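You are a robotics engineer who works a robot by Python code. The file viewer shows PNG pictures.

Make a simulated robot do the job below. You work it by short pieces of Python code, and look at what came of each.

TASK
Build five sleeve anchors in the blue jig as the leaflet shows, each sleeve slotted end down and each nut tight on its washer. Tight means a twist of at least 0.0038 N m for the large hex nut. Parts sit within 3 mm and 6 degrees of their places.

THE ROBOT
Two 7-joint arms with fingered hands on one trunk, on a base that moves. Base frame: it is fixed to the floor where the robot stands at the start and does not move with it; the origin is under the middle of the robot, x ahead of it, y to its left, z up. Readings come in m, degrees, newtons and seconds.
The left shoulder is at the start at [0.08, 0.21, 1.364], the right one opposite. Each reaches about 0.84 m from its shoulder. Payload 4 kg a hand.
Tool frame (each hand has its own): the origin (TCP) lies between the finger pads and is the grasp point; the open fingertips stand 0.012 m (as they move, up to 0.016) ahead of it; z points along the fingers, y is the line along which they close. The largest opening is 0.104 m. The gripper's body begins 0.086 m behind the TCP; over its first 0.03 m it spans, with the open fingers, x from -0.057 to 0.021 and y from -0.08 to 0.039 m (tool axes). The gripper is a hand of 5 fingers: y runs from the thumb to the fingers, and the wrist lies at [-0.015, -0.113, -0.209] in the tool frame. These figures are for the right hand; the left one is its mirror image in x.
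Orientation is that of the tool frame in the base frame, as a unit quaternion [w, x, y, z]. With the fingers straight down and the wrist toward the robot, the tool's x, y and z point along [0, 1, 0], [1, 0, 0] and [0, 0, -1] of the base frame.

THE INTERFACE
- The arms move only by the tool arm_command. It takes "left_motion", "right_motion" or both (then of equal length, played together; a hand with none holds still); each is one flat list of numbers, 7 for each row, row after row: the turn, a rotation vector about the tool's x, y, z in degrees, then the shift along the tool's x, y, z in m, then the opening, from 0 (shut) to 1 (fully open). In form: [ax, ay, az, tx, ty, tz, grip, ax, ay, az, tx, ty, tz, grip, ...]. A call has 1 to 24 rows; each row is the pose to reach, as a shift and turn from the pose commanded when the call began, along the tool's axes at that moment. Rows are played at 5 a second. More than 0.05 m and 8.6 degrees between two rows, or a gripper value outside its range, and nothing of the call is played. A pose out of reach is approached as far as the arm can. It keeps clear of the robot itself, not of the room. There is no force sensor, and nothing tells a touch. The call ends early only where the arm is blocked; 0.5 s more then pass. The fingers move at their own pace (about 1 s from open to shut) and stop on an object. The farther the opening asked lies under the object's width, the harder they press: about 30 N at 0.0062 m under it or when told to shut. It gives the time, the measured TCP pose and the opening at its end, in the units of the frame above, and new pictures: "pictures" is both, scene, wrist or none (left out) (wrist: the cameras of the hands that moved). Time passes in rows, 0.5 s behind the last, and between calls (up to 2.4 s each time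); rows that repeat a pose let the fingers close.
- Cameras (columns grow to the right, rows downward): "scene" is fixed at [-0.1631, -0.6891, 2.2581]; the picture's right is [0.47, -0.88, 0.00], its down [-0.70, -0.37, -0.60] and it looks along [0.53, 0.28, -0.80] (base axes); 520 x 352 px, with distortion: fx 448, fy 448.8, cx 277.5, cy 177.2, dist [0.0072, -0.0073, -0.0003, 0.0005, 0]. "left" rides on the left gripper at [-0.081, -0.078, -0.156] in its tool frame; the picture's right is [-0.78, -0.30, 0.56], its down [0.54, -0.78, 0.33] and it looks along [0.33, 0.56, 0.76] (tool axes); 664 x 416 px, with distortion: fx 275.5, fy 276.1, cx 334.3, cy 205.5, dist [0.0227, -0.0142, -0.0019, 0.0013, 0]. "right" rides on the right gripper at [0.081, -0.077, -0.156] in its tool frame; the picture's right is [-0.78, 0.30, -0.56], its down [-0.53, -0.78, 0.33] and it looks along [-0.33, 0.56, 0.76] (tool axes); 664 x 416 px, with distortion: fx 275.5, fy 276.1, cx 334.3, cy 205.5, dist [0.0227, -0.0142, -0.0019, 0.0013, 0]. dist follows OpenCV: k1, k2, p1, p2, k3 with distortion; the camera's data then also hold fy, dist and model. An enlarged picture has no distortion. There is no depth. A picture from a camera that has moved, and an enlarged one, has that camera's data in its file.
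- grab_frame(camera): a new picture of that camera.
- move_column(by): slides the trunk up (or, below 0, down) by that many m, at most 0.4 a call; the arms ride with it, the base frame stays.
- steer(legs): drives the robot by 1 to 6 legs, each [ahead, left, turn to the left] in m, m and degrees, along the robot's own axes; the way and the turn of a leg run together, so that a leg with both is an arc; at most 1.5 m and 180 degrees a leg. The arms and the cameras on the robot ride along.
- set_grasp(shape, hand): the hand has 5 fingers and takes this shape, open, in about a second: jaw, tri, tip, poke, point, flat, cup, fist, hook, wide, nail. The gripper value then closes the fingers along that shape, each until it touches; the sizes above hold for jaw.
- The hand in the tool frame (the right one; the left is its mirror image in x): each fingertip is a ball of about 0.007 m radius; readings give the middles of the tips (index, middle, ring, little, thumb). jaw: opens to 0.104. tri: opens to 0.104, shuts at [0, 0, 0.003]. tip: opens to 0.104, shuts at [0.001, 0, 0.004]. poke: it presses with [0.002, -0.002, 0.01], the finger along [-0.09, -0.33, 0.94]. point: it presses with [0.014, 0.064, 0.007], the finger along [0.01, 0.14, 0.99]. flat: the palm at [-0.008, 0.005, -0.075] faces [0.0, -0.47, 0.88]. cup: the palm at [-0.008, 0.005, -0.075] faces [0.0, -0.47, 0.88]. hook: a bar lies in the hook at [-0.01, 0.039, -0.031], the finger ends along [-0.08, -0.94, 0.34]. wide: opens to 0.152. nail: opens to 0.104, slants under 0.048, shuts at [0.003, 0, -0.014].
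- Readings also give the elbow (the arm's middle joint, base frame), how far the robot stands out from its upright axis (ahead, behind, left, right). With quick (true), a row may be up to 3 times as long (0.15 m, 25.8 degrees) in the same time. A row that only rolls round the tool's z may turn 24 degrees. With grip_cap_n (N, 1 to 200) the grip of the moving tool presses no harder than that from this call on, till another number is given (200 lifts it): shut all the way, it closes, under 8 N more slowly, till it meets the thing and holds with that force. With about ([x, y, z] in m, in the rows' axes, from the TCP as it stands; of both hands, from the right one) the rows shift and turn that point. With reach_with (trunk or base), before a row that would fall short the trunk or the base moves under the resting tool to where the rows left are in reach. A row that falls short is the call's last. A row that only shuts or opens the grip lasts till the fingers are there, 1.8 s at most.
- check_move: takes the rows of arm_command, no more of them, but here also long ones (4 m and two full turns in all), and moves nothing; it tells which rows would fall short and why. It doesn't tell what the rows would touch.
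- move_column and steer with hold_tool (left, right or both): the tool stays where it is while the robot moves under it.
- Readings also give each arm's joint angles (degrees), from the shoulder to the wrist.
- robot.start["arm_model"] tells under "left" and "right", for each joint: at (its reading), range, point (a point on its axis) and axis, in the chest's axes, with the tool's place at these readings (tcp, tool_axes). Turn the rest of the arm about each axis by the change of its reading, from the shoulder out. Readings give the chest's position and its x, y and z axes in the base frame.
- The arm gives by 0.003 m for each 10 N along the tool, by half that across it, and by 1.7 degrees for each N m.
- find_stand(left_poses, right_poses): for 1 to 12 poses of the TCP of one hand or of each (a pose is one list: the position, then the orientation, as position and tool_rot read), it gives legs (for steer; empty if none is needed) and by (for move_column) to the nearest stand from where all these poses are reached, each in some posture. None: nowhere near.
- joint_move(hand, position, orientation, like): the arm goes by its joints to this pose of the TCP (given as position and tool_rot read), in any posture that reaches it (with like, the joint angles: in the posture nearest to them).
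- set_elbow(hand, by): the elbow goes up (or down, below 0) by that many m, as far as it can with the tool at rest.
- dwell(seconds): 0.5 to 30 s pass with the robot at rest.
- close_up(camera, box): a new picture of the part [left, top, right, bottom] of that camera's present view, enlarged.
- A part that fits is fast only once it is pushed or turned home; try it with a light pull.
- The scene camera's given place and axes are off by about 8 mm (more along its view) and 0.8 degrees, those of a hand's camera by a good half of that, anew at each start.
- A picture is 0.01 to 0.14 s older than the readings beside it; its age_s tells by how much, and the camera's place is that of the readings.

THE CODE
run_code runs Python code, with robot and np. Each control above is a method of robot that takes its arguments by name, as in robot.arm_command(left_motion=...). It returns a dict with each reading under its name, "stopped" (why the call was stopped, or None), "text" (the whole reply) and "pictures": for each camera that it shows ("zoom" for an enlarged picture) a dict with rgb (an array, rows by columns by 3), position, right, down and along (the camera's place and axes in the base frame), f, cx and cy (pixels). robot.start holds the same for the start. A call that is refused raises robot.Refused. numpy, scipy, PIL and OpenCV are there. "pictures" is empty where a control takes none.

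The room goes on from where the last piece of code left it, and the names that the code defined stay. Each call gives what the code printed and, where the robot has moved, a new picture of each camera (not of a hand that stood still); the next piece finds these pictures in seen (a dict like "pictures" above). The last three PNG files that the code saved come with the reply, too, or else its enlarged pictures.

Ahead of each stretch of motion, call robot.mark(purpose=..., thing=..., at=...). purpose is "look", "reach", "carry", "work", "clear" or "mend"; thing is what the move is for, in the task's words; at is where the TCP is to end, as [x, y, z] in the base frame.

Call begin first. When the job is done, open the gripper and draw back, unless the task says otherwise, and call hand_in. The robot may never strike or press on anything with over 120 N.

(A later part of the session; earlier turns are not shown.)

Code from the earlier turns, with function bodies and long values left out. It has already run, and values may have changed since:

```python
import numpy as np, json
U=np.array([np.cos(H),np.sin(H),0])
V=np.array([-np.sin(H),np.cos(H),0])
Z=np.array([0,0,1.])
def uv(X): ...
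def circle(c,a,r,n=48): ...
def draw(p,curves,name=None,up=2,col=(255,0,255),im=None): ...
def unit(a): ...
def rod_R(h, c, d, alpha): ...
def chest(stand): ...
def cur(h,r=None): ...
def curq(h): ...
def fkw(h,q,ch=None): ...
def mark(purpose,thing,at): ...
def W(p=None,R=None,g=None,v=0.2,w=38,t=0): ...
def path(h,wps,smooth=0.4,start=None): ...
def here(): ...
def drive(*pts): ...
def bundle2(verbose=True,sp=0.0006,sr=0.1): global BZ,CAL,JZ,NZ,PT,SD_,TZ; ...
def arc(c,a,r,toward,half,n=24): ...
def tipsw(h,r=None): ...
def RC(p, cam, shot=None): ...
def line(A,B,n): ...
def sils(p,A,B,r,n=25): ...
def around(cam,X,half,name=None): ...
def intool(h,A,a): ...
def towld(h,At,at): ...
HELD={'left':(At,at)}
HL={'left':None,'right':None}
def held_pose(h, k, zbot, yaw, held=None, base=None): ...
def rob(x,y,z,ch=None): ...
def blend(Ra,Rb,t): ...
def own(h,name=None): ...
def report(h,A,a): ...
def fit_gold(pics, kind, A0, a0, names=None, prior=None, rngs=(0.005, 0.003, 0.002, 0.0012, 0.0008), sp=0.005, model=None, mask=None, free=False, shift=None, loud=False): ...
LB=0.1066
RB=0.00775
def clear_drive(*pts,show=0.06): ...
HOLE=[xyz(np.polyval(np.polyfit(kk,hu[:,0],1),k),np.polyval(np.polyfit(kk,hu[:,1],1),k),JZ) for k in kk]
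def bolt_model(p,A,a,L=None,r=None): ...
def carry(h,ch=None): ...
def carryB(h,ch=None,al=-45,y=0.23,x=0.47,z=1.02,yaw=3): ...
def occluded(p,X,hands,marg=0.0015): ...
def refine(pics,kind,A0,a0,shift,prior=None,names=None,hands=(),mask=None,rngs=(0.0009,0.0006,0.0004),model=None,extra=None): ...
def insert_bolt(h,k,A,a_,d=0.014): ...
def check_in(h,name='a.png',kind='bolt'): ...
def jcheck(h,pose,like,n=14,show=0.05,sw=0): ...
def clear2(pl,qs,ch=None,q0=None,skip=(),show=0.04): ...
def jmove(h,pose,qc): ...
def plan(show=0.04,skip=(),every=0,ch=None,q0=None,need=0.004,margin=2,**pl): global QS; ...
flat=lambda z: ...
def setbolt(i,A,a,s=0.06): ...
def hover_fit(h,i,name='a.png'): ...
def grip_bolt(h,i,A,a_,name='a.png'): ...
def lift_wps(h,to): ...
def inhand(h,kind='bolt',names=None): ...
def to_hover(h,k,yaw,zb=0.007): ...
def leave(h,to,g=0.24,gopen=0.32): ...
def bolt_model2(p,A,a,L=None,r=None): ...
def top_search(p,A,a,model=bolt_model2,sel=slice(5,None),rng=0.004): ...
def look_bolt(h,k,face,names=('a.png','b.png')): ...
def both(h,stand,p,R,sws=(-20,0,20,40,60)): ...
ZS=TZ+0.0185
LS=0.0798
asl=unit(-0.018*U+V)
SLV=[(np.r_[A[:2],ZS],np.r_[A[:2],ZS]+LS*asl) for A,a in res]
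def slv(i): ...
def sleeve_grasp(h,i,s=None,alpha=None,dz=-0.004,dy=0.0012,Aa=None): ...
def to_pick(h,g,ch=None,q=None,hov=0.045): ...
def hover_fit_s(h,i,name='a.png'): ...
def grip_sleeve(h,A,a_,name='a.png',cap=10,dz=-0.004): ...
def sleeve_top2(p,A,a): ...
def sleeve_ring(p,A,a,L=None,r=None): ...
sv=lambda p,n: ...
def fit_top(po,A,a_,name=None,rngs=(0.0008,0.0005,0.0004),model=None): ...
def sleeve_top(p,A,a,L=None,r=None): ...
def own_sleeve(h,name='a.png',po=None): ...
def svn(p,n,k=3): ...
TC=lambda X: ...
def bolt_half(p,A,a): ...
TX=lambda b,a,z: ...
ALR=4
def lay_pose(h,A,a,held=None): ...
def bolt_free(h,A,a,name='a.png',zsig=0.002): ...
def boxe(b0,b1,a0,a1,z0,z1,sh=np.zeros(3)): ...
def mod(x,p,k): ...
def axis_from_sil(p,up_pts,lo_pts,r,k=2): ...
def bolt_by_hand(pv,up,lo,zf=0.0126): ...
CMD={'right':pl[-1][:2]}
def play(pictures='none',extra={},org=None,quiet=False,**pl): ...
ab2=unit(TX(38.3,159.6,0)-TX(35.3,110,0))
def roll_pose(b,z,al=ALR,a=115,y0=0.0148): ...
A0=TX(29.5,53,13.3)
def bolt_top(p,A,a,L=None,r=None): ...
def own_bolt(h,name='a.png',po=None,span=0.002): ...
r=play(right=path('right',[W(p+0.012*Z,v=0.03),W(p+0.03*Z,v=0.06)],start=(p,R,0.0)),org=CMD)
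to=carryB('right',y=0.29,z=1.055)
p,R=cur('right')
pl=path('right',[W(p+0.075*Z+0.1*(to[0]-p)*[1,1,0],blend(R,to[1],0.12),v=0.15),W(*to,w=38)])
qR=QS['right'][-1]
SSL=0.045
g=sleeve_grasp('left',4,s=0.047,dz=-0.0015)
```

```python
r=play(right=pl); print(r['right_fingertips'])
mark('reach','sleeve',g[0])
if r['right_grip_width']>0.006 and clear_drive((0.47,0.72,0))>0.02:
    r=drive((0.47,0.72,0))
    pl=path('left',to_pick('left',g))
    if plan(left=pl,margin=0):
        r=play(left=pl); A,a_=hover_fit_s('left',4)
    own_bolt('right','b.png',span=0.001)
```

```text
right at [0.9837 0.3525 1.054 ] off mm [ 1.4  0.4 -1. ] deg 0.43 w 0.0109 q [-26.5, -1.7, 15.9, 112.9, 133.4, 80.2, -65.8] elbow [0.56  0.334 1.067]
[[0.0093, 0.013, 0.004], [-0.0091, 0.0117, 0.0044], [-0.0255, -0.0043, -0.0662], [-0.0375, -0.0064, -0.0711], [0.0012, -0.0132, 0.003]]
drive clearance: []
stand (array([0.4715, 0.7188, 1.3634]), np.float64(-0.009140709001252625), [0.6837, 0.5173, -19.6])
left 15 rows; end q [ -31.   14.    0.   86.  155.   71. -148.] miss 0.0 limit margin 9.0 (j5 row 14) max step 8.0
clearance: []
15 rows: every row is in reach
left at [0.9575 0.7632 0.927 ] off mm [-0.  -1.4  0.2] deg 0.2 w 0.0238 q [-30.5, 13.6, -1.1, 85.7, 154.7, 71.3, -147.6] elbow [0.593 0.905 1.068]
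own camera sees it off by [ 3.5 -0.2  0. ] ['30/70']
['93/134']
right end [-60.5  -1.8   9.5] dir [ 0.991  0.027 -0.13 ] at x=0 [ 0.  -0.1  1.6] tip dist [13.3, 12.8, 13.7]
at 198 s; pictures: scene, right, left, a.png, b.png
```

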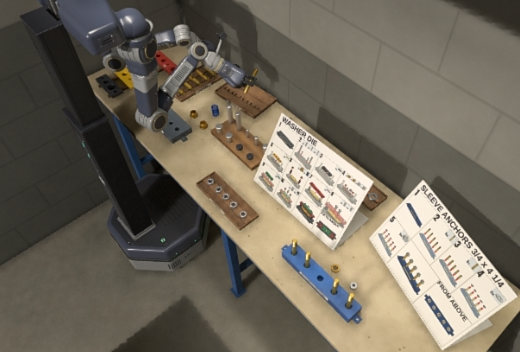

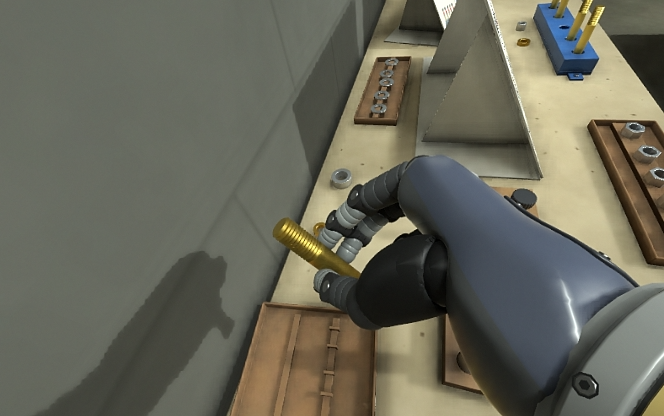

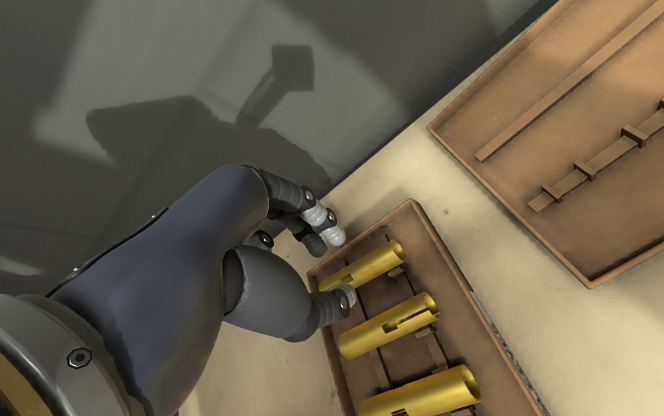

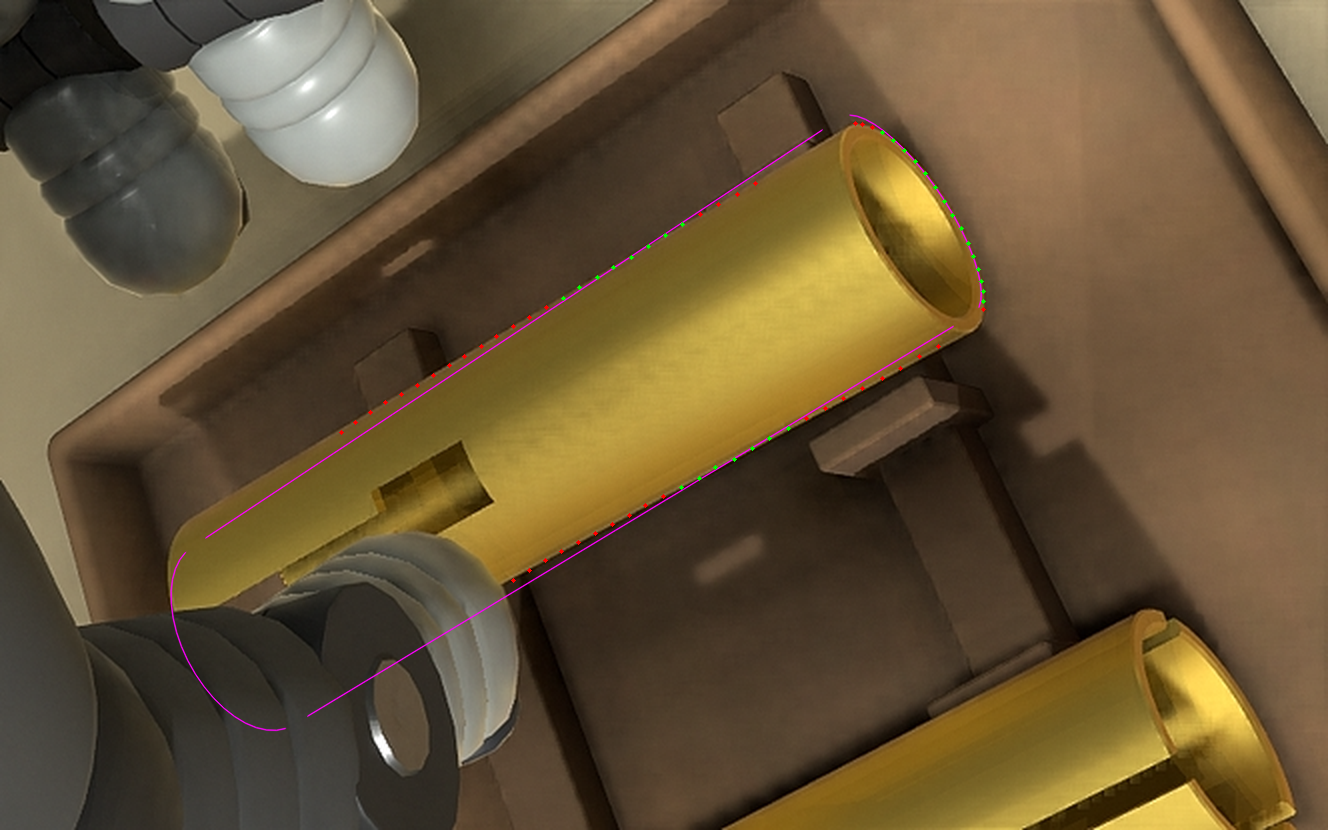

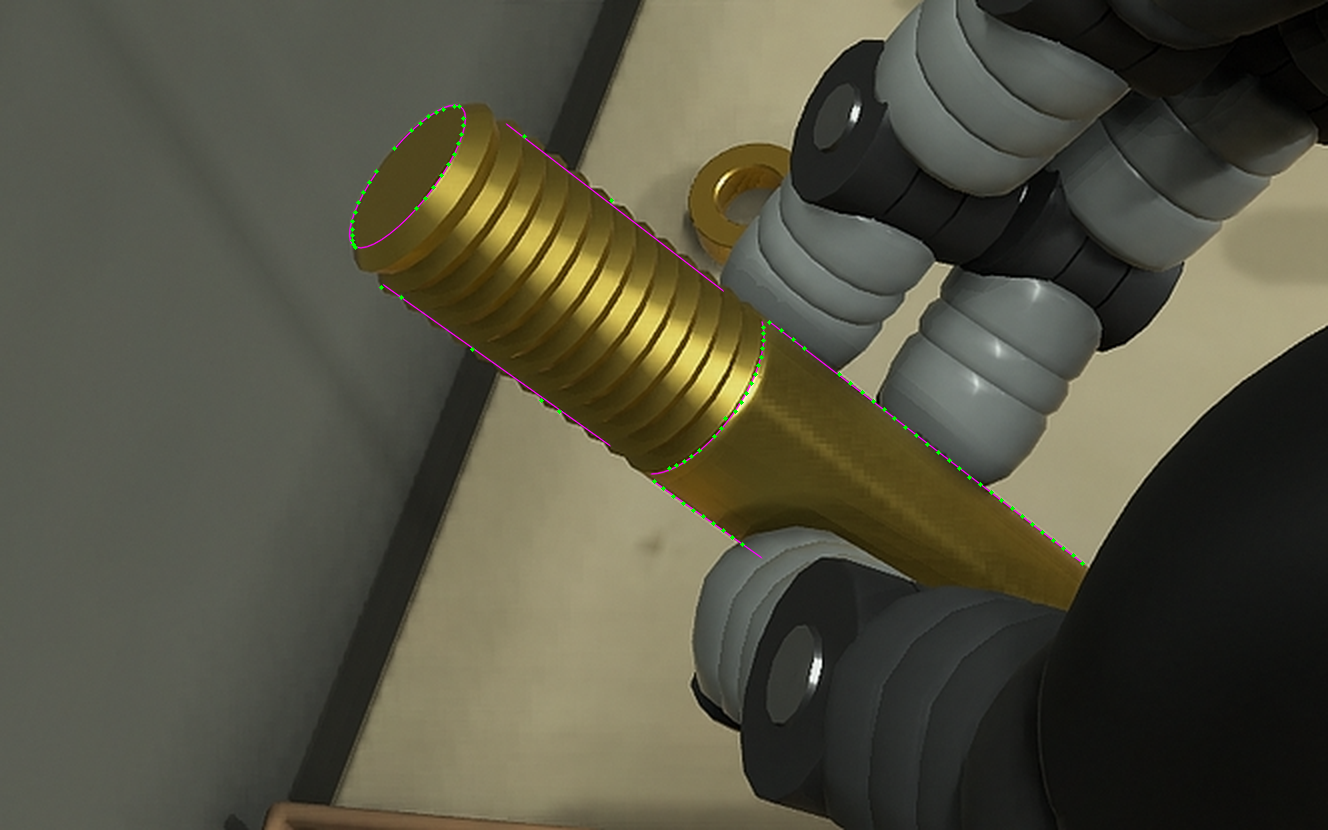

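```python
def hover_fit_s(h,i,name='a.png'):
    A,a0=slv(i); po=RC(around(h,[A+0.02*a0,A+LS*a0],0.022),h); mk=lambda p,X,k:~occluded(p,X,[h])
    A2,a2,info=fit_gold([po],'sleeve',A,a0,rngs=(0.004,0.003,0.002,0.0012),prior=lambda A,a:np.r_[(A[2]-ZS)/0.0001,a[2]/0.001],mask=mk)
    A2,a2,info=fit_gold([po],'sleeve',A2,a2,names=[name],rngs=(0.0012,0.0008,0.0006),prior=lambda A,a:np.r_[(A[2]-ZS)/0.001,a[2]/0.001],mask=mk)
    print('own camera sees it off by',(uv(A2-A)*1000).round(1),uv(a2).round(3),info); return A2,a2
A,a_=hover_fit_s('left',4,'b.png')
def upright(h,x=0.47,y=0.29,z=1.075,yaw=0,ch=None):
    s=1 if h=='left' else -1; p,R=held_pose(h,0,0,here()[1]+s*yaw); return rob(x,s*y,z,ch),R
def grip_sleeve(h,A,a_,name='a.png',cap=7,dz=-0.0015,s=None,other={}):
    s=s or SSL; c=A+s*a_; c[2]=(ZS+c[2])/2; a_=unit(a_*[1,1,0]); A=c-s*a_
    g=sleeve_grasp(h,None,s=s,Aa=(A,a_),dz=dz)
    pl=path(h,[W(g[0]+0.014*Z,g[1],v=0.06),W(*g,v=0.035),W(t=0.2)]); pl+=[(*g,0.0)]
    if not plan(**{h:pl},**other,margin=0,need=0.002): return
    r=play(**{h:pl},**other,extra=dict(grip_cap_n=cap)); print(r[h+'_fingertips'])
    HELD[h]=intool(h,A,a_); HL[h]=(*HELD[h],LS,0.0095); return own_sleeve(h,name)
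pr=path('right',[W(*upright('right'),w=32)])
print(len(pr)); grip_sleeve('left',A,a_,s=0.046,other=dict(right=pr))
own_bolt('right','c.png',span=0.001)
```

```text
own camera sees it off by [ 6.1 -0.1 -0.1] [-0.03 -1.    0.  ] ['88/88']
8
left 9 rows; end q [ -29.   12.   -1.   78.  155.   62. -148.] miss 0.0 limit margin 8.0 (j5 row 3) max step 2.0
right 8 rows; end q [-30. -19.  14. 104.  97.  53.  -4.] miss 0.0 limit margin 31.0 (j5 row 0) max step 12.0
clearance: [('left hand table', 9, 8)]
9 rows: every row is in reach
left at [0.9604 0.7662 0.8806] off mm [-0.9  0.8 -1.1] deg 0.13 w 0.012 q [-29.0, 12.0, -0.9, 78.9, 155.3, 61.8, -148.0] elbow [0.588 0.908 1.068]
right at [0.9402 0.4296 1.0754] off mm [-1.7  1.7  0.4] deg 0.32 w 0.0108 q [-28.7, -20.1, 12.5, 105.2, 97.3, 53.5, -4.1] elbow [0.44  0.454 1.092]
[[-0.009, 0.0136, 0.0052], [0.0093, 0.0141, 0.0032], [0.0255, -0.0062, -0.0652], [0.0365, -0.0071, -0.0695], [0.0009, -0.0163, 0.003]]
['103/124']
left end [45.7 -3.3  4.3] dir [-0.994  0.02  -0.104] at x=0 [ 0.  -2.3 -0.5] tip dist [17.1, 16.8, 14.3]
['85/134']
right end [-61.8  -0.7   8.9] dir [ 0.99   0.013 -0.141] at x=0 [0.  0.2 0.1] tip dist [13.7, 13.4, 14.2]
at 202 s; pictures: scene, right, left, b.png, a.png, c.png
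```

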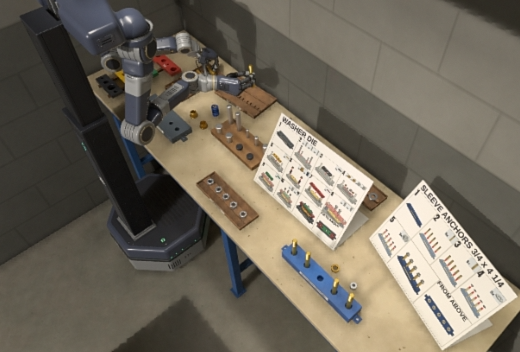

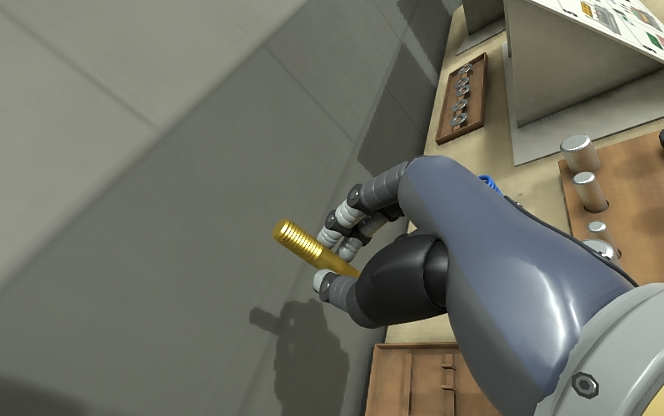

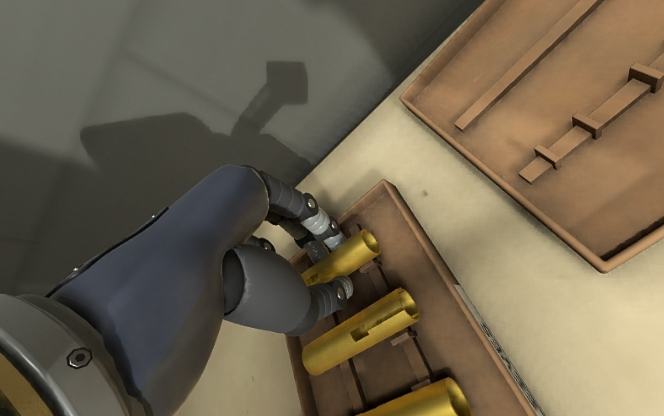

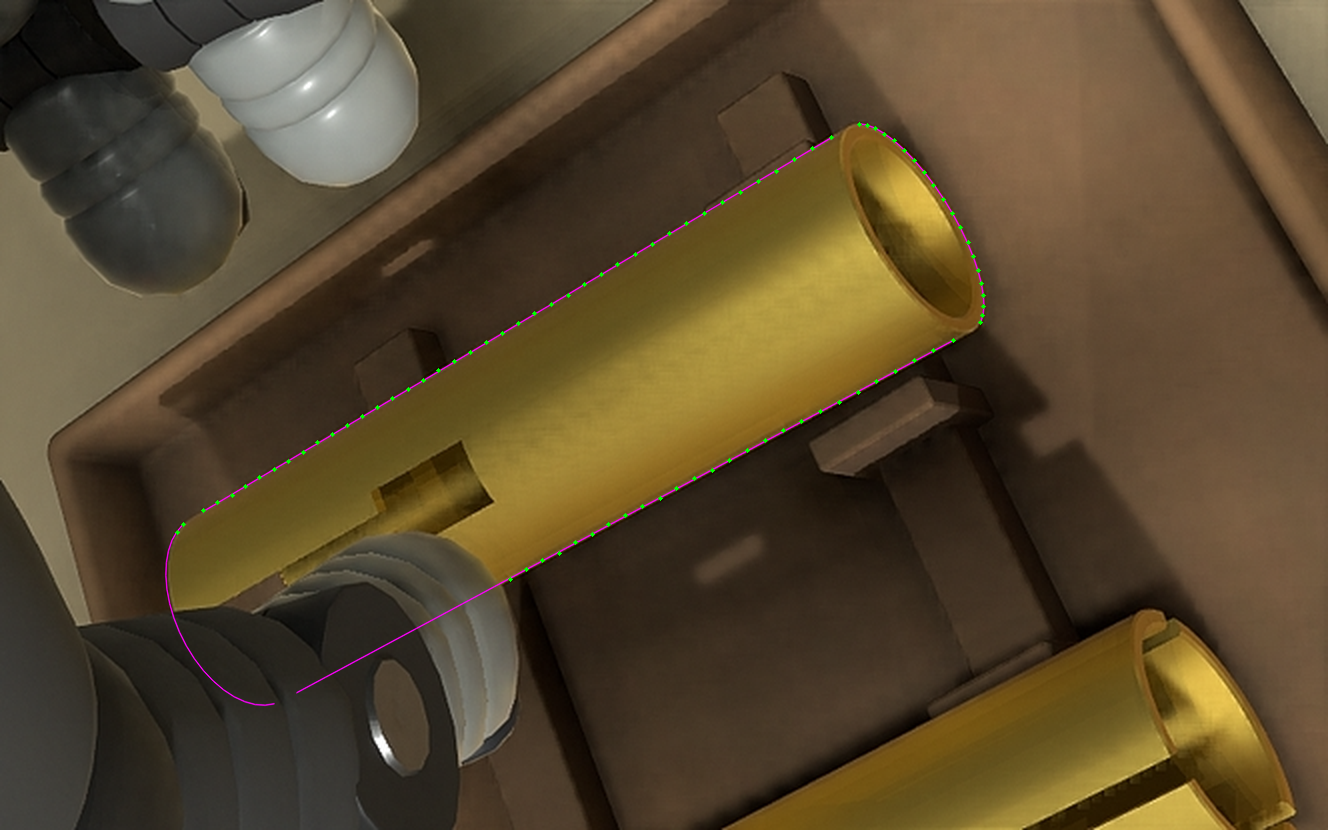

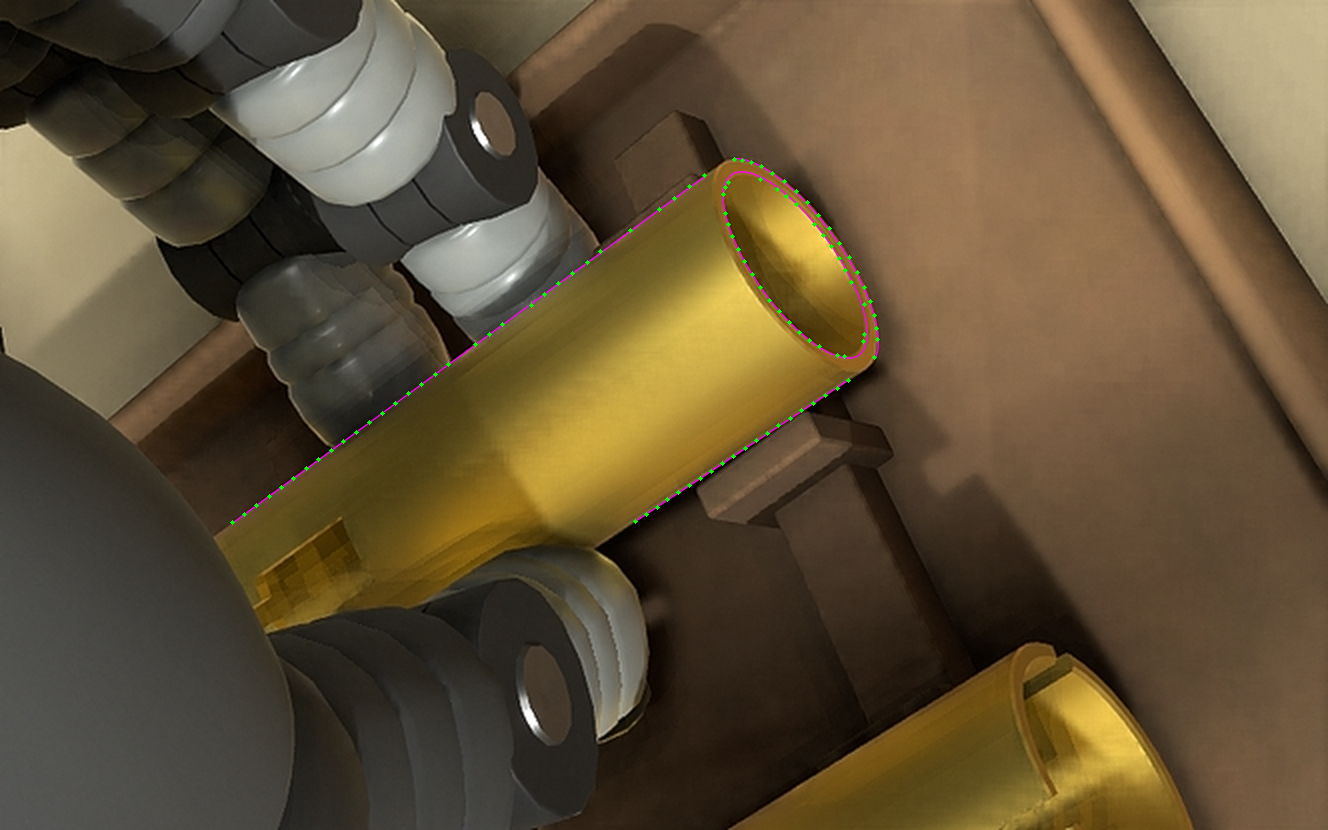

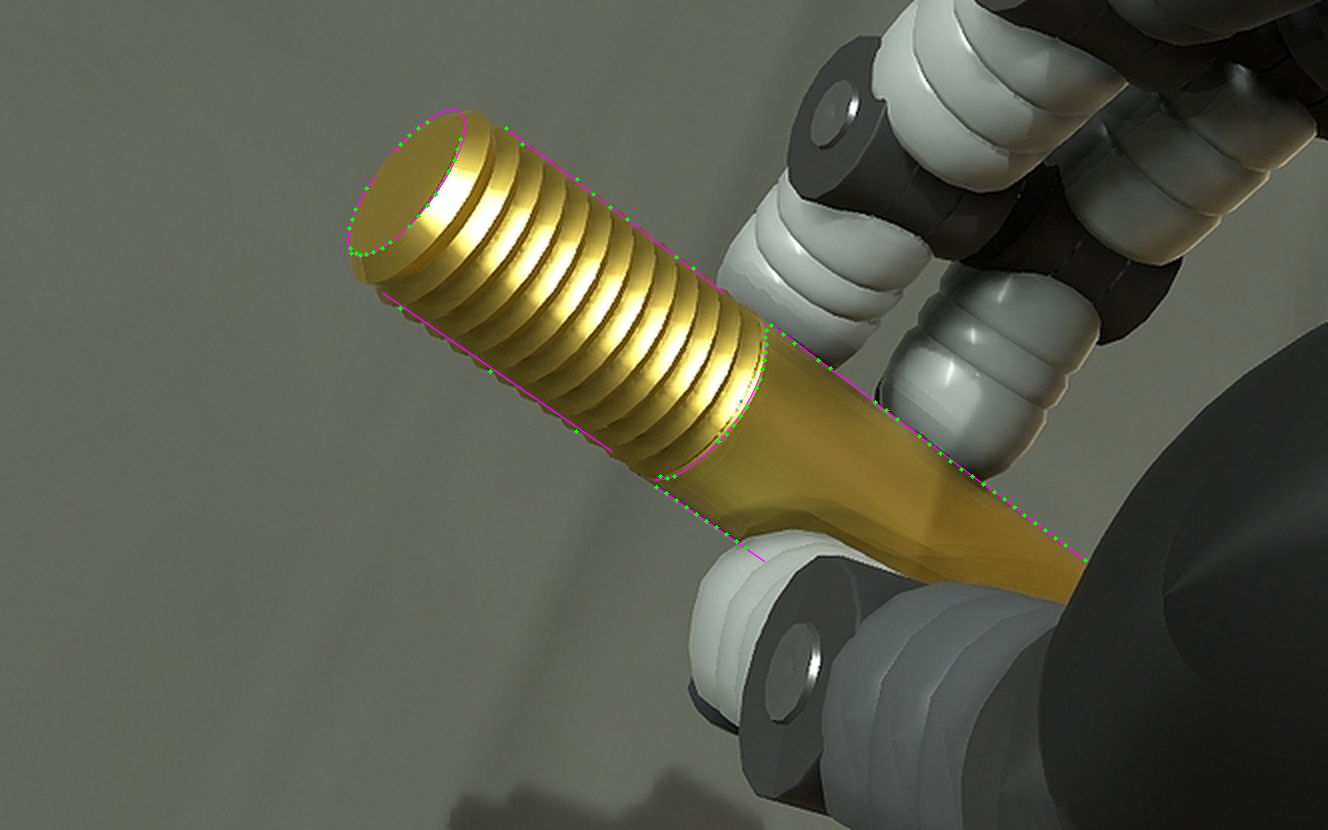

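```python
to=upright('left',y=0.25,z=1.06); p,R=cur('left')
pl=path('left',[W(p+0.012*Z,v=0.035),W(p+0.04*Z,v=0.09),W(p+0.11*Z+0.2*(to[0]-p)*[1,1,0],blend(R,to[1],0.3),v=0.15,w=42),W(*to,w=42)])
mark('carry','sleeve',held_pose('left',0,JZ-0.005,0)[0])
if plan(left=pl,margin=0,skip=(('held','table'),)):
    r=play(left=pl)
    if r['left_grip_width']>0.008 and r['right_grip_width']>0.006 and clear_drive((0.17,0.42,0),(0.145,-0.322,0))>0.02:
        r=drive((0.17,0.42,0),(0.145,-0.322,0))
        own_sleeve('left','b.png'); own_bolt('right','a.png',span=0.001)
        hv=held_pose('right',2,JZ+0.007,3); p,R=cur('right')
        pl=path('right',[W(hv[0]+0.10*Z-0.02*U+0.12*((p-hv[0])@V)*V,blend(R,hv[1],0.9)),W(hv[0]+0.075*Z-0.005*U,hv[1],v=0.13),W(hv[0]+0.02*Z,v=0.12),W(*hv,v=0.06)])
        ok=plan(right=pl,margin=0)
```

```text
left 20 rows; end q [-18. -16.  -3.  99.  90.  58.   1.] miss 0.0 limit margin 8.0 (j5 row 3) max step 14.0
clearance: [('left hand table', 10, 0)]
20 rows: every row is in reach
left at [0.9409 0.9674 1.0592] off mm [ 0.3 -0.2 -0.8] deg 0.41 w 0.012 q [-18.0, -16.4, -3.2, 99.3, 89.7, 58.1, 1.4] elbow [0.452 0.961 1.085]
drive clearance: [('right held b4', 38), ('right held b3', 39), ('right held b0', 41), ('right held b1', 42), ('right held posts', 45), ('right hand b0', 55), ('right hand b1', 55), ('right hand posts', 55), ('right hand b3', 57), ('right hand b4', 57)]
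stand (array([ 0.1448, -0.3154,  1.3642]), np.float64(0.07602268760734505), [0.028, -0.3481, -19.6])
['110/124']
left end [44.8 -1.   5.9] dir [-0.994 -0.021 -0.106] at x=0 [ 0.  -2.   1.1] tip dist [15.7, 15.9, 14.5]
['82/134']
right end [-60.2   1.2  13.1] dir [ 0.985  0.007 -0.172] at x=0 [0.  1.6 2.5] tip dist [10.9, 11.5, 15.4]
right 14 rows; end q [-49.  15. -20.  56. 106.  97.  15.] miss 0.0 limit margin 15.0 (j6 row 8) max step 8.0
clearance: [('L wrist R wrist', -54, 9), ('L fore R wrist', -43, 9), ('L wrist R fore', -41, 9), ('L fore R fore', -27, 8), ('L wrist R hand', -18, 9), ('L fore R hand', -7, 8), ('L hand R wrist', 3, 9), ('right held jig', 7, 13), ('L hand R fore', 17, 9), ('right hand b3', 20, 13), ('right hand b1', 21, 13), ('right held b3', 23, 6), ('L hand R hand', 25, 9), ('right held b4', 28, 4), ('right hand jig', 32, 13)]
14 rows: right hand would fall short: row 9, 10, 11, 12, 13, 14 (row 9: the arm would meet the other arm; short by 0.026 m and 0.0 degrees; another posture of the arm reaches the last pose; with reach_with the robot looks for a place from which the rows are in reach)
NOT OK
at 214 s; pictures: scene, right, left, b.png, a.png
```

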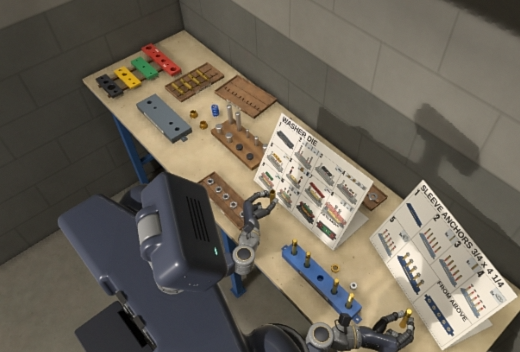

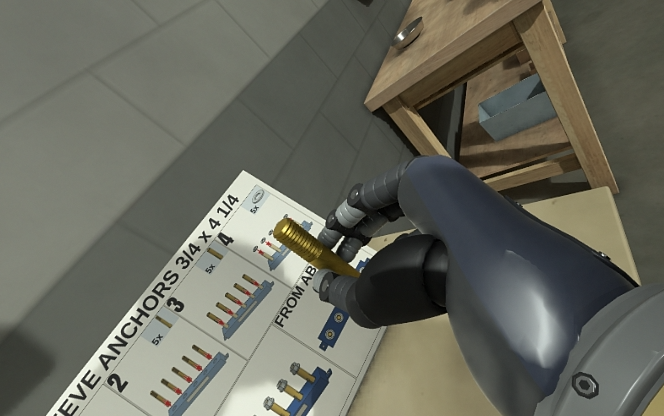

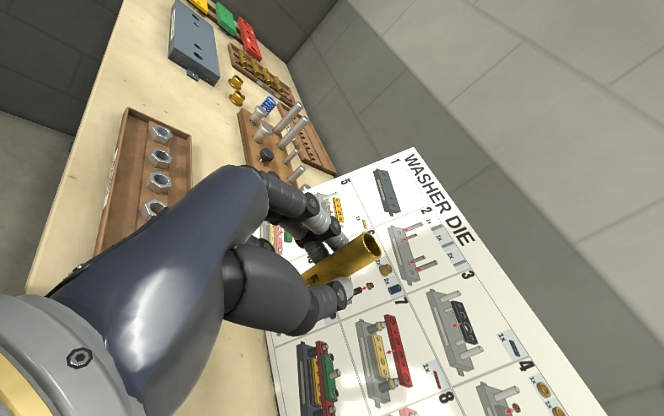

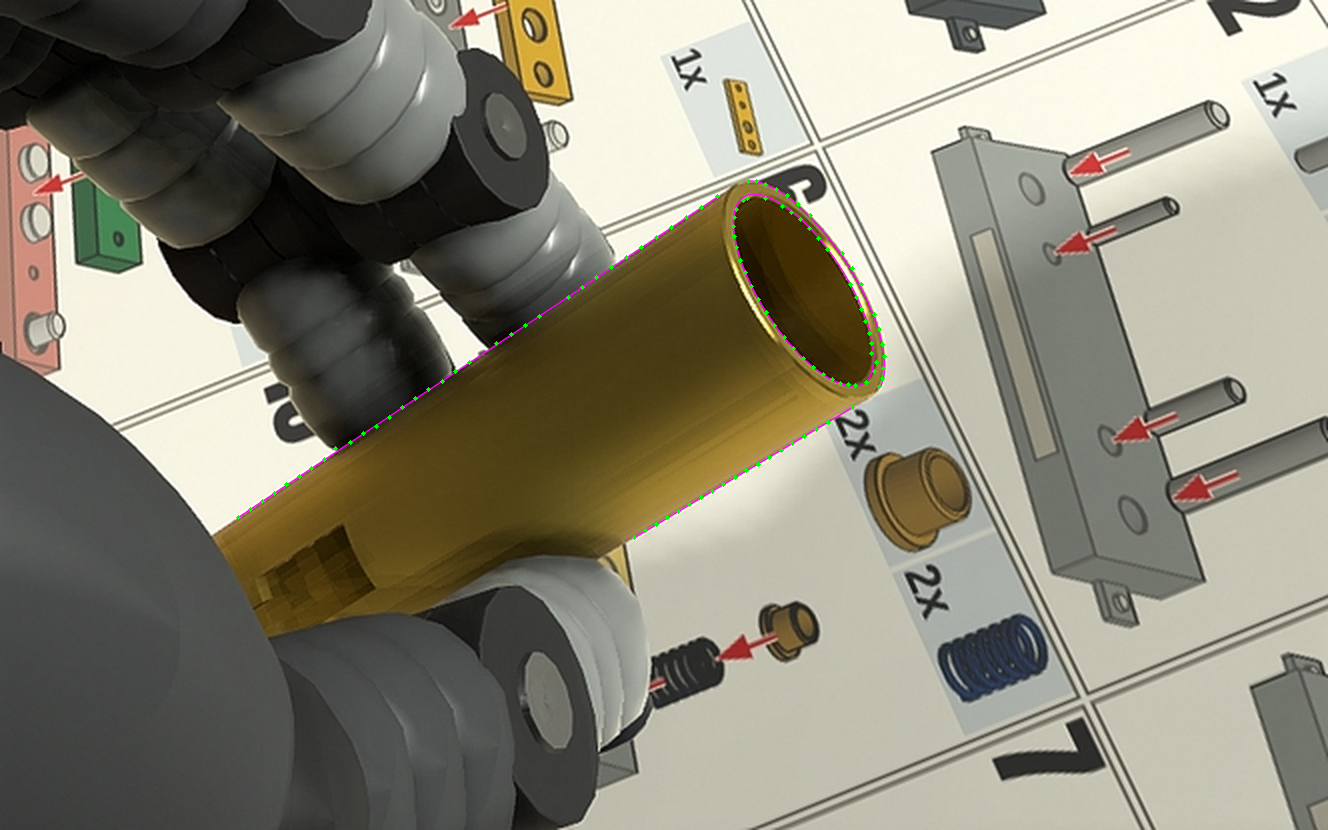

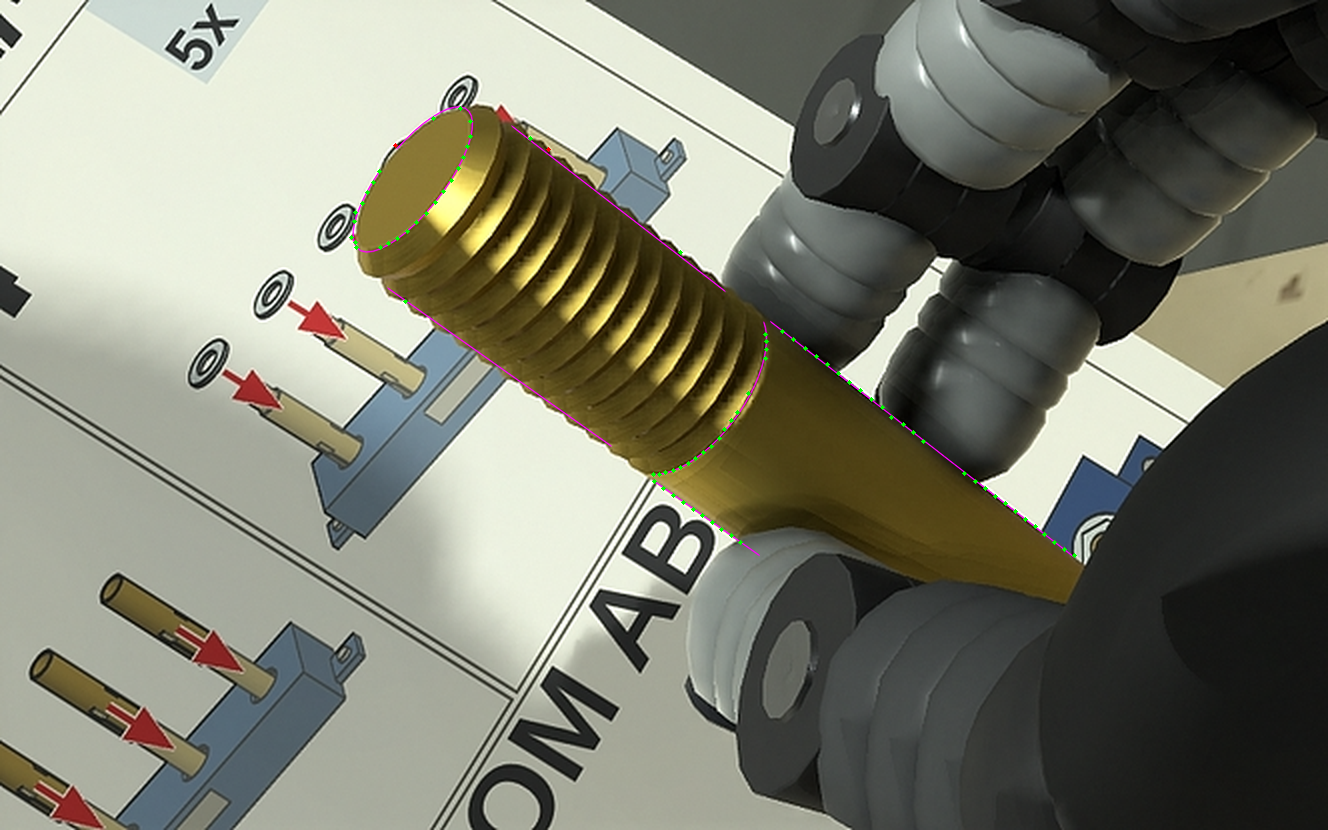

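```python
HELD['right']=(np.array([-0.0608,0.0002,0.0112]),unit(np.array([0.987,0.007,-0.16]))); HL['right']=(*HELD['right'],LB,0.009)
hv=held_pose('right',2,JZ+0.007,3); p,R=cur('right')
pl=path('right',[W(hv[0]+0.105*Z-0.02*U+0.12*((p-hv[0])@V)*V,blend(R,hv[1],0.9)),W(hv[0]+0.08*Z-0.005*U,hv[1],v=0.13),W(hv[0]+0.02*Z,v=0.12),W(*hv,v=0.06)])
pl2=path('left',[W(*upright('left',x=0.47,y=0.25,z=1.07,yaw=-32),w=35)])
if plan(right=pl,left=pl2,margin=0):
    mark('carry','cone bolt',hv[0]-0.021*Z); r=play(right=pl,left=pl2)
    A,a_=own_bolt('right','b.png',span=0.001)
    ps=RC(around('scene',[A,A+a_*LB],0.03),'scene'); draw(ps,bolt_model(ps,A,a_)+[circle(HOLE[2],Z,0.0116)],'a.png')
    print((uv(A-HOLE[2])*1000).round(1),np.degrees(uv(a_)[:2]).round(1))
```

```text
right 15 rows; end q [-49.  15. -19.  55. 106.  97.  16.] miss 0.0 limit margin 15.0 (j6 row 8) max step 7.0
left 7 rows; end q [-31. -29.  29. 106.  78.   9.  24.] miss 0.0 limit margin 37.0 (j2 row 6) max step 11.0
clearance: [('right held jig', 7, 14), ('right hand b3', 18, 14), ('right hand b1', 21, 14), ('right held b3', 29, 6), ('right hand jig', 31, 14), ('right held b4', 31, 4)]
15 rows: every row is in reach
right at [ 0.5925 -0.3257  0.9649] off mm [-1.9 -2.3  0.6] deg 0.22 w 0.0112 q [-47.3, 14.4, -22.3, 56.1, 106.6, 98.3, 15.9] elbow [ 0.264 -0.489  1.07 ]
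left at [ 0.6129 -0.0658  1.0697] off mm [-1.6 -1.  -0.3] deg 0.45 w 0.0127 q [-32.1, -30.4, 28.8, 106.2, 74.9, 10.8, 28.0] elbow [ 0.074 -0.027  1.114]
['95/134']
right end [-55.9   5.4  22. ] dir [ 0.944 -0.079 -0.32 ] at x=0 [0.  0.7 3. ] tip dist [12.7, 11.8, 14.4]
[ 9.6 -7.  10.7] [-9.6  4.5]
at 218 s; pictures: scene, right, left, b.png, a.png
```

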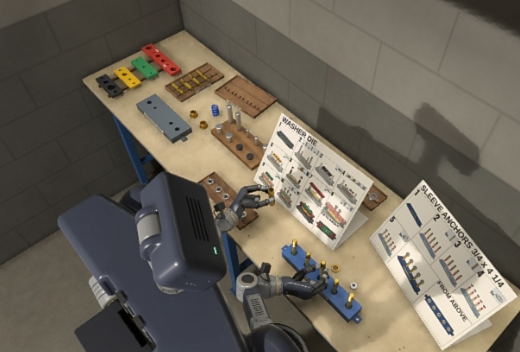

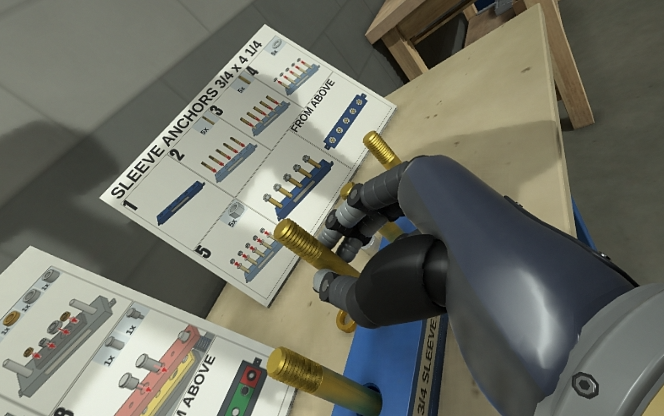

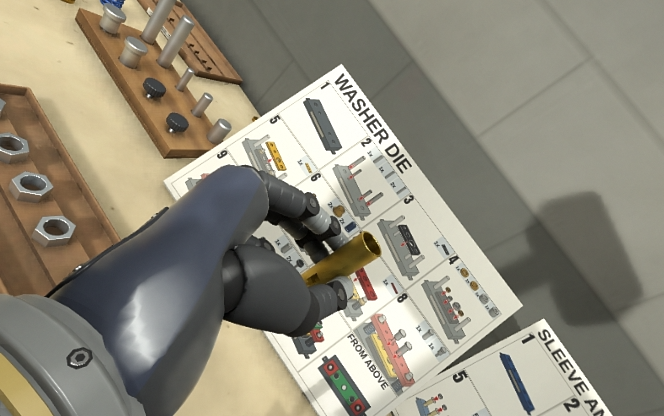

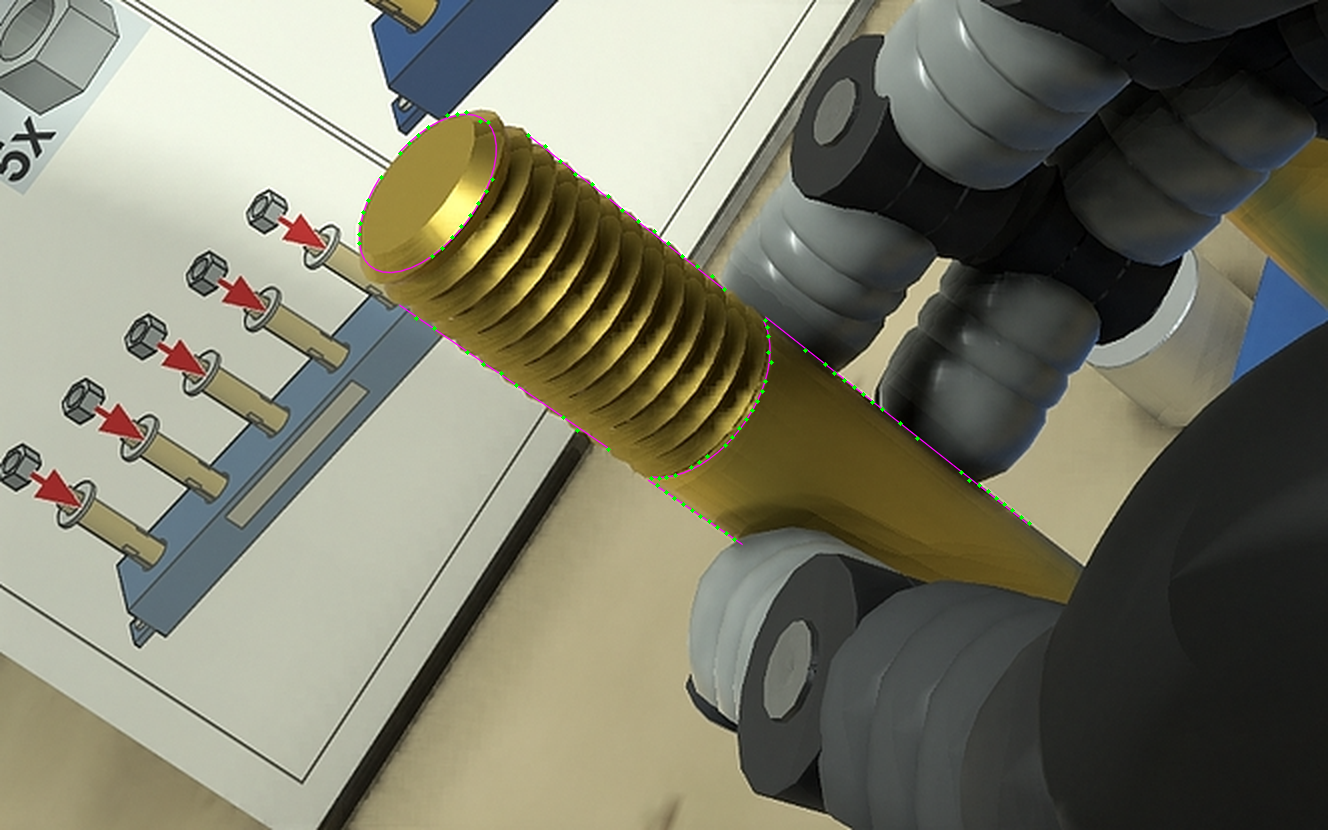

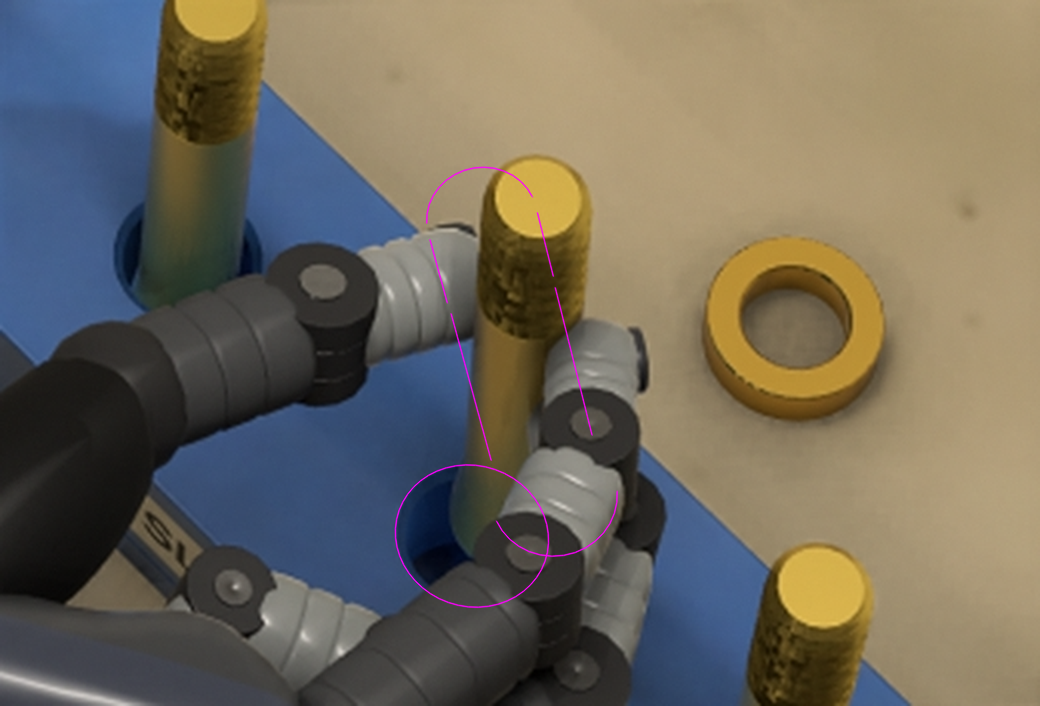

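```python
HELD['right']=(np.array([-0.0608,0.0002,0.0112]),unit(np.array([0.987,0.007,-0.16])))
A,a_=look_bolt('right',2,(418,186))
```

```text
['73/78', '46/59 sh[ 0.9 -0.4]'] bottom - hole [ 4.59 -3.82  6.19] tilt deg [-2.13  1.15]
right end [-61.2   1.9  17.9] dir [ 0.98  -0.014 -0.198] at x=0 [0.  1.1 5.6] tip dist [11.5, 12.2, 15.1]
at 218 s; pictures: a.png, b.png
```

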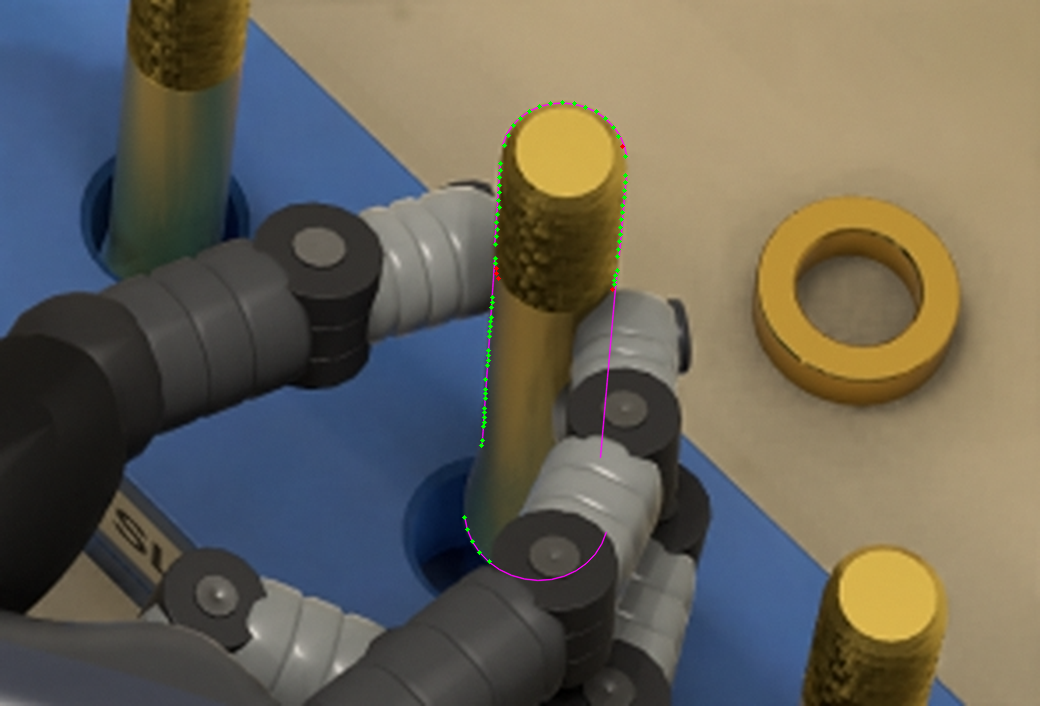

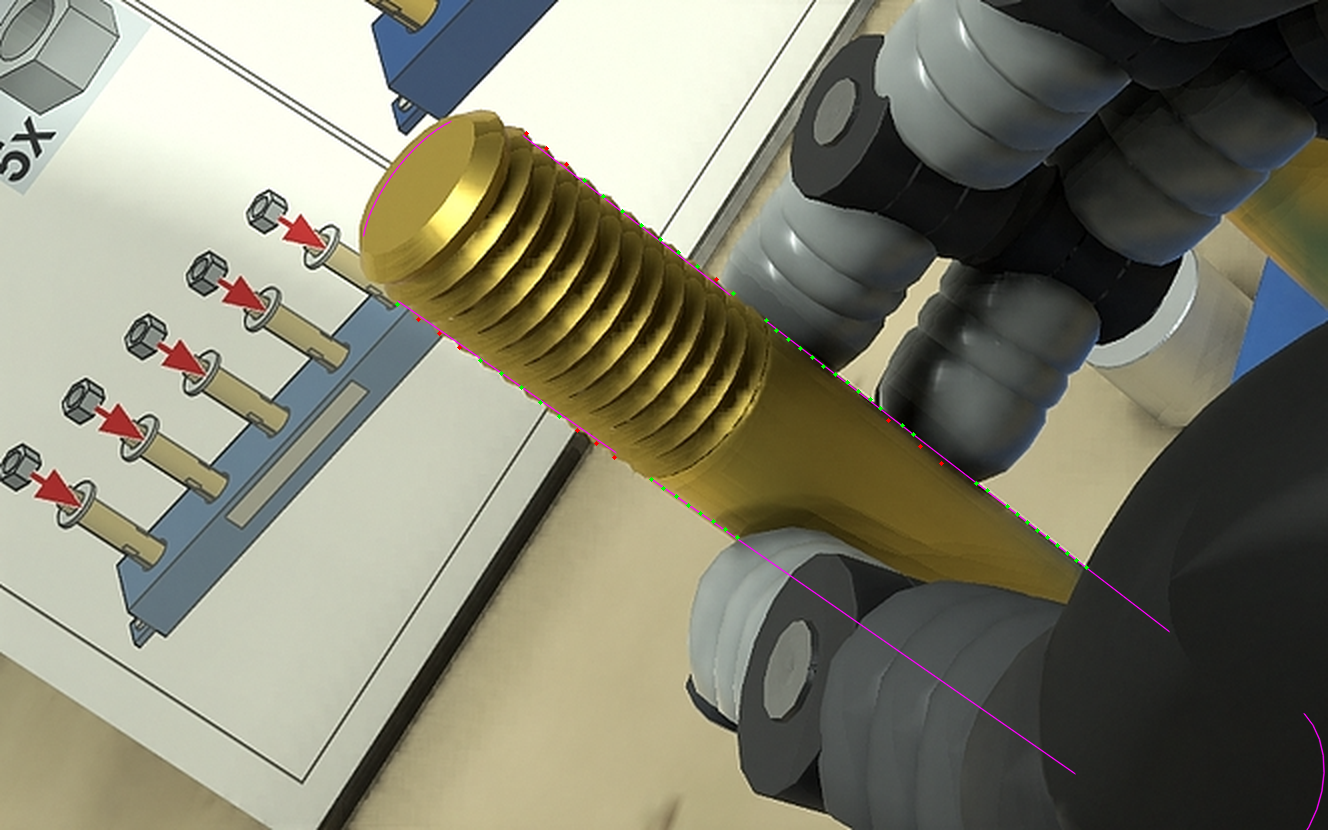

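```python
pl=insert_bolt('right',2,A,a_,0.020); r=play(right=pl); check_in('right')
```

```text
clearance: []
right at [ 0.5919 -0.3244  0.9388] off mm [ 1.7 -1.3 -0.2] deg 0.45 w 0.0112 q [-49.0, 15.9, -21.7, 50.8, 109.8, 97.0, 20.0] elbow [ 0.271 -0.482  1.072]
at 221 s; pictures: scene, right, a.png
```

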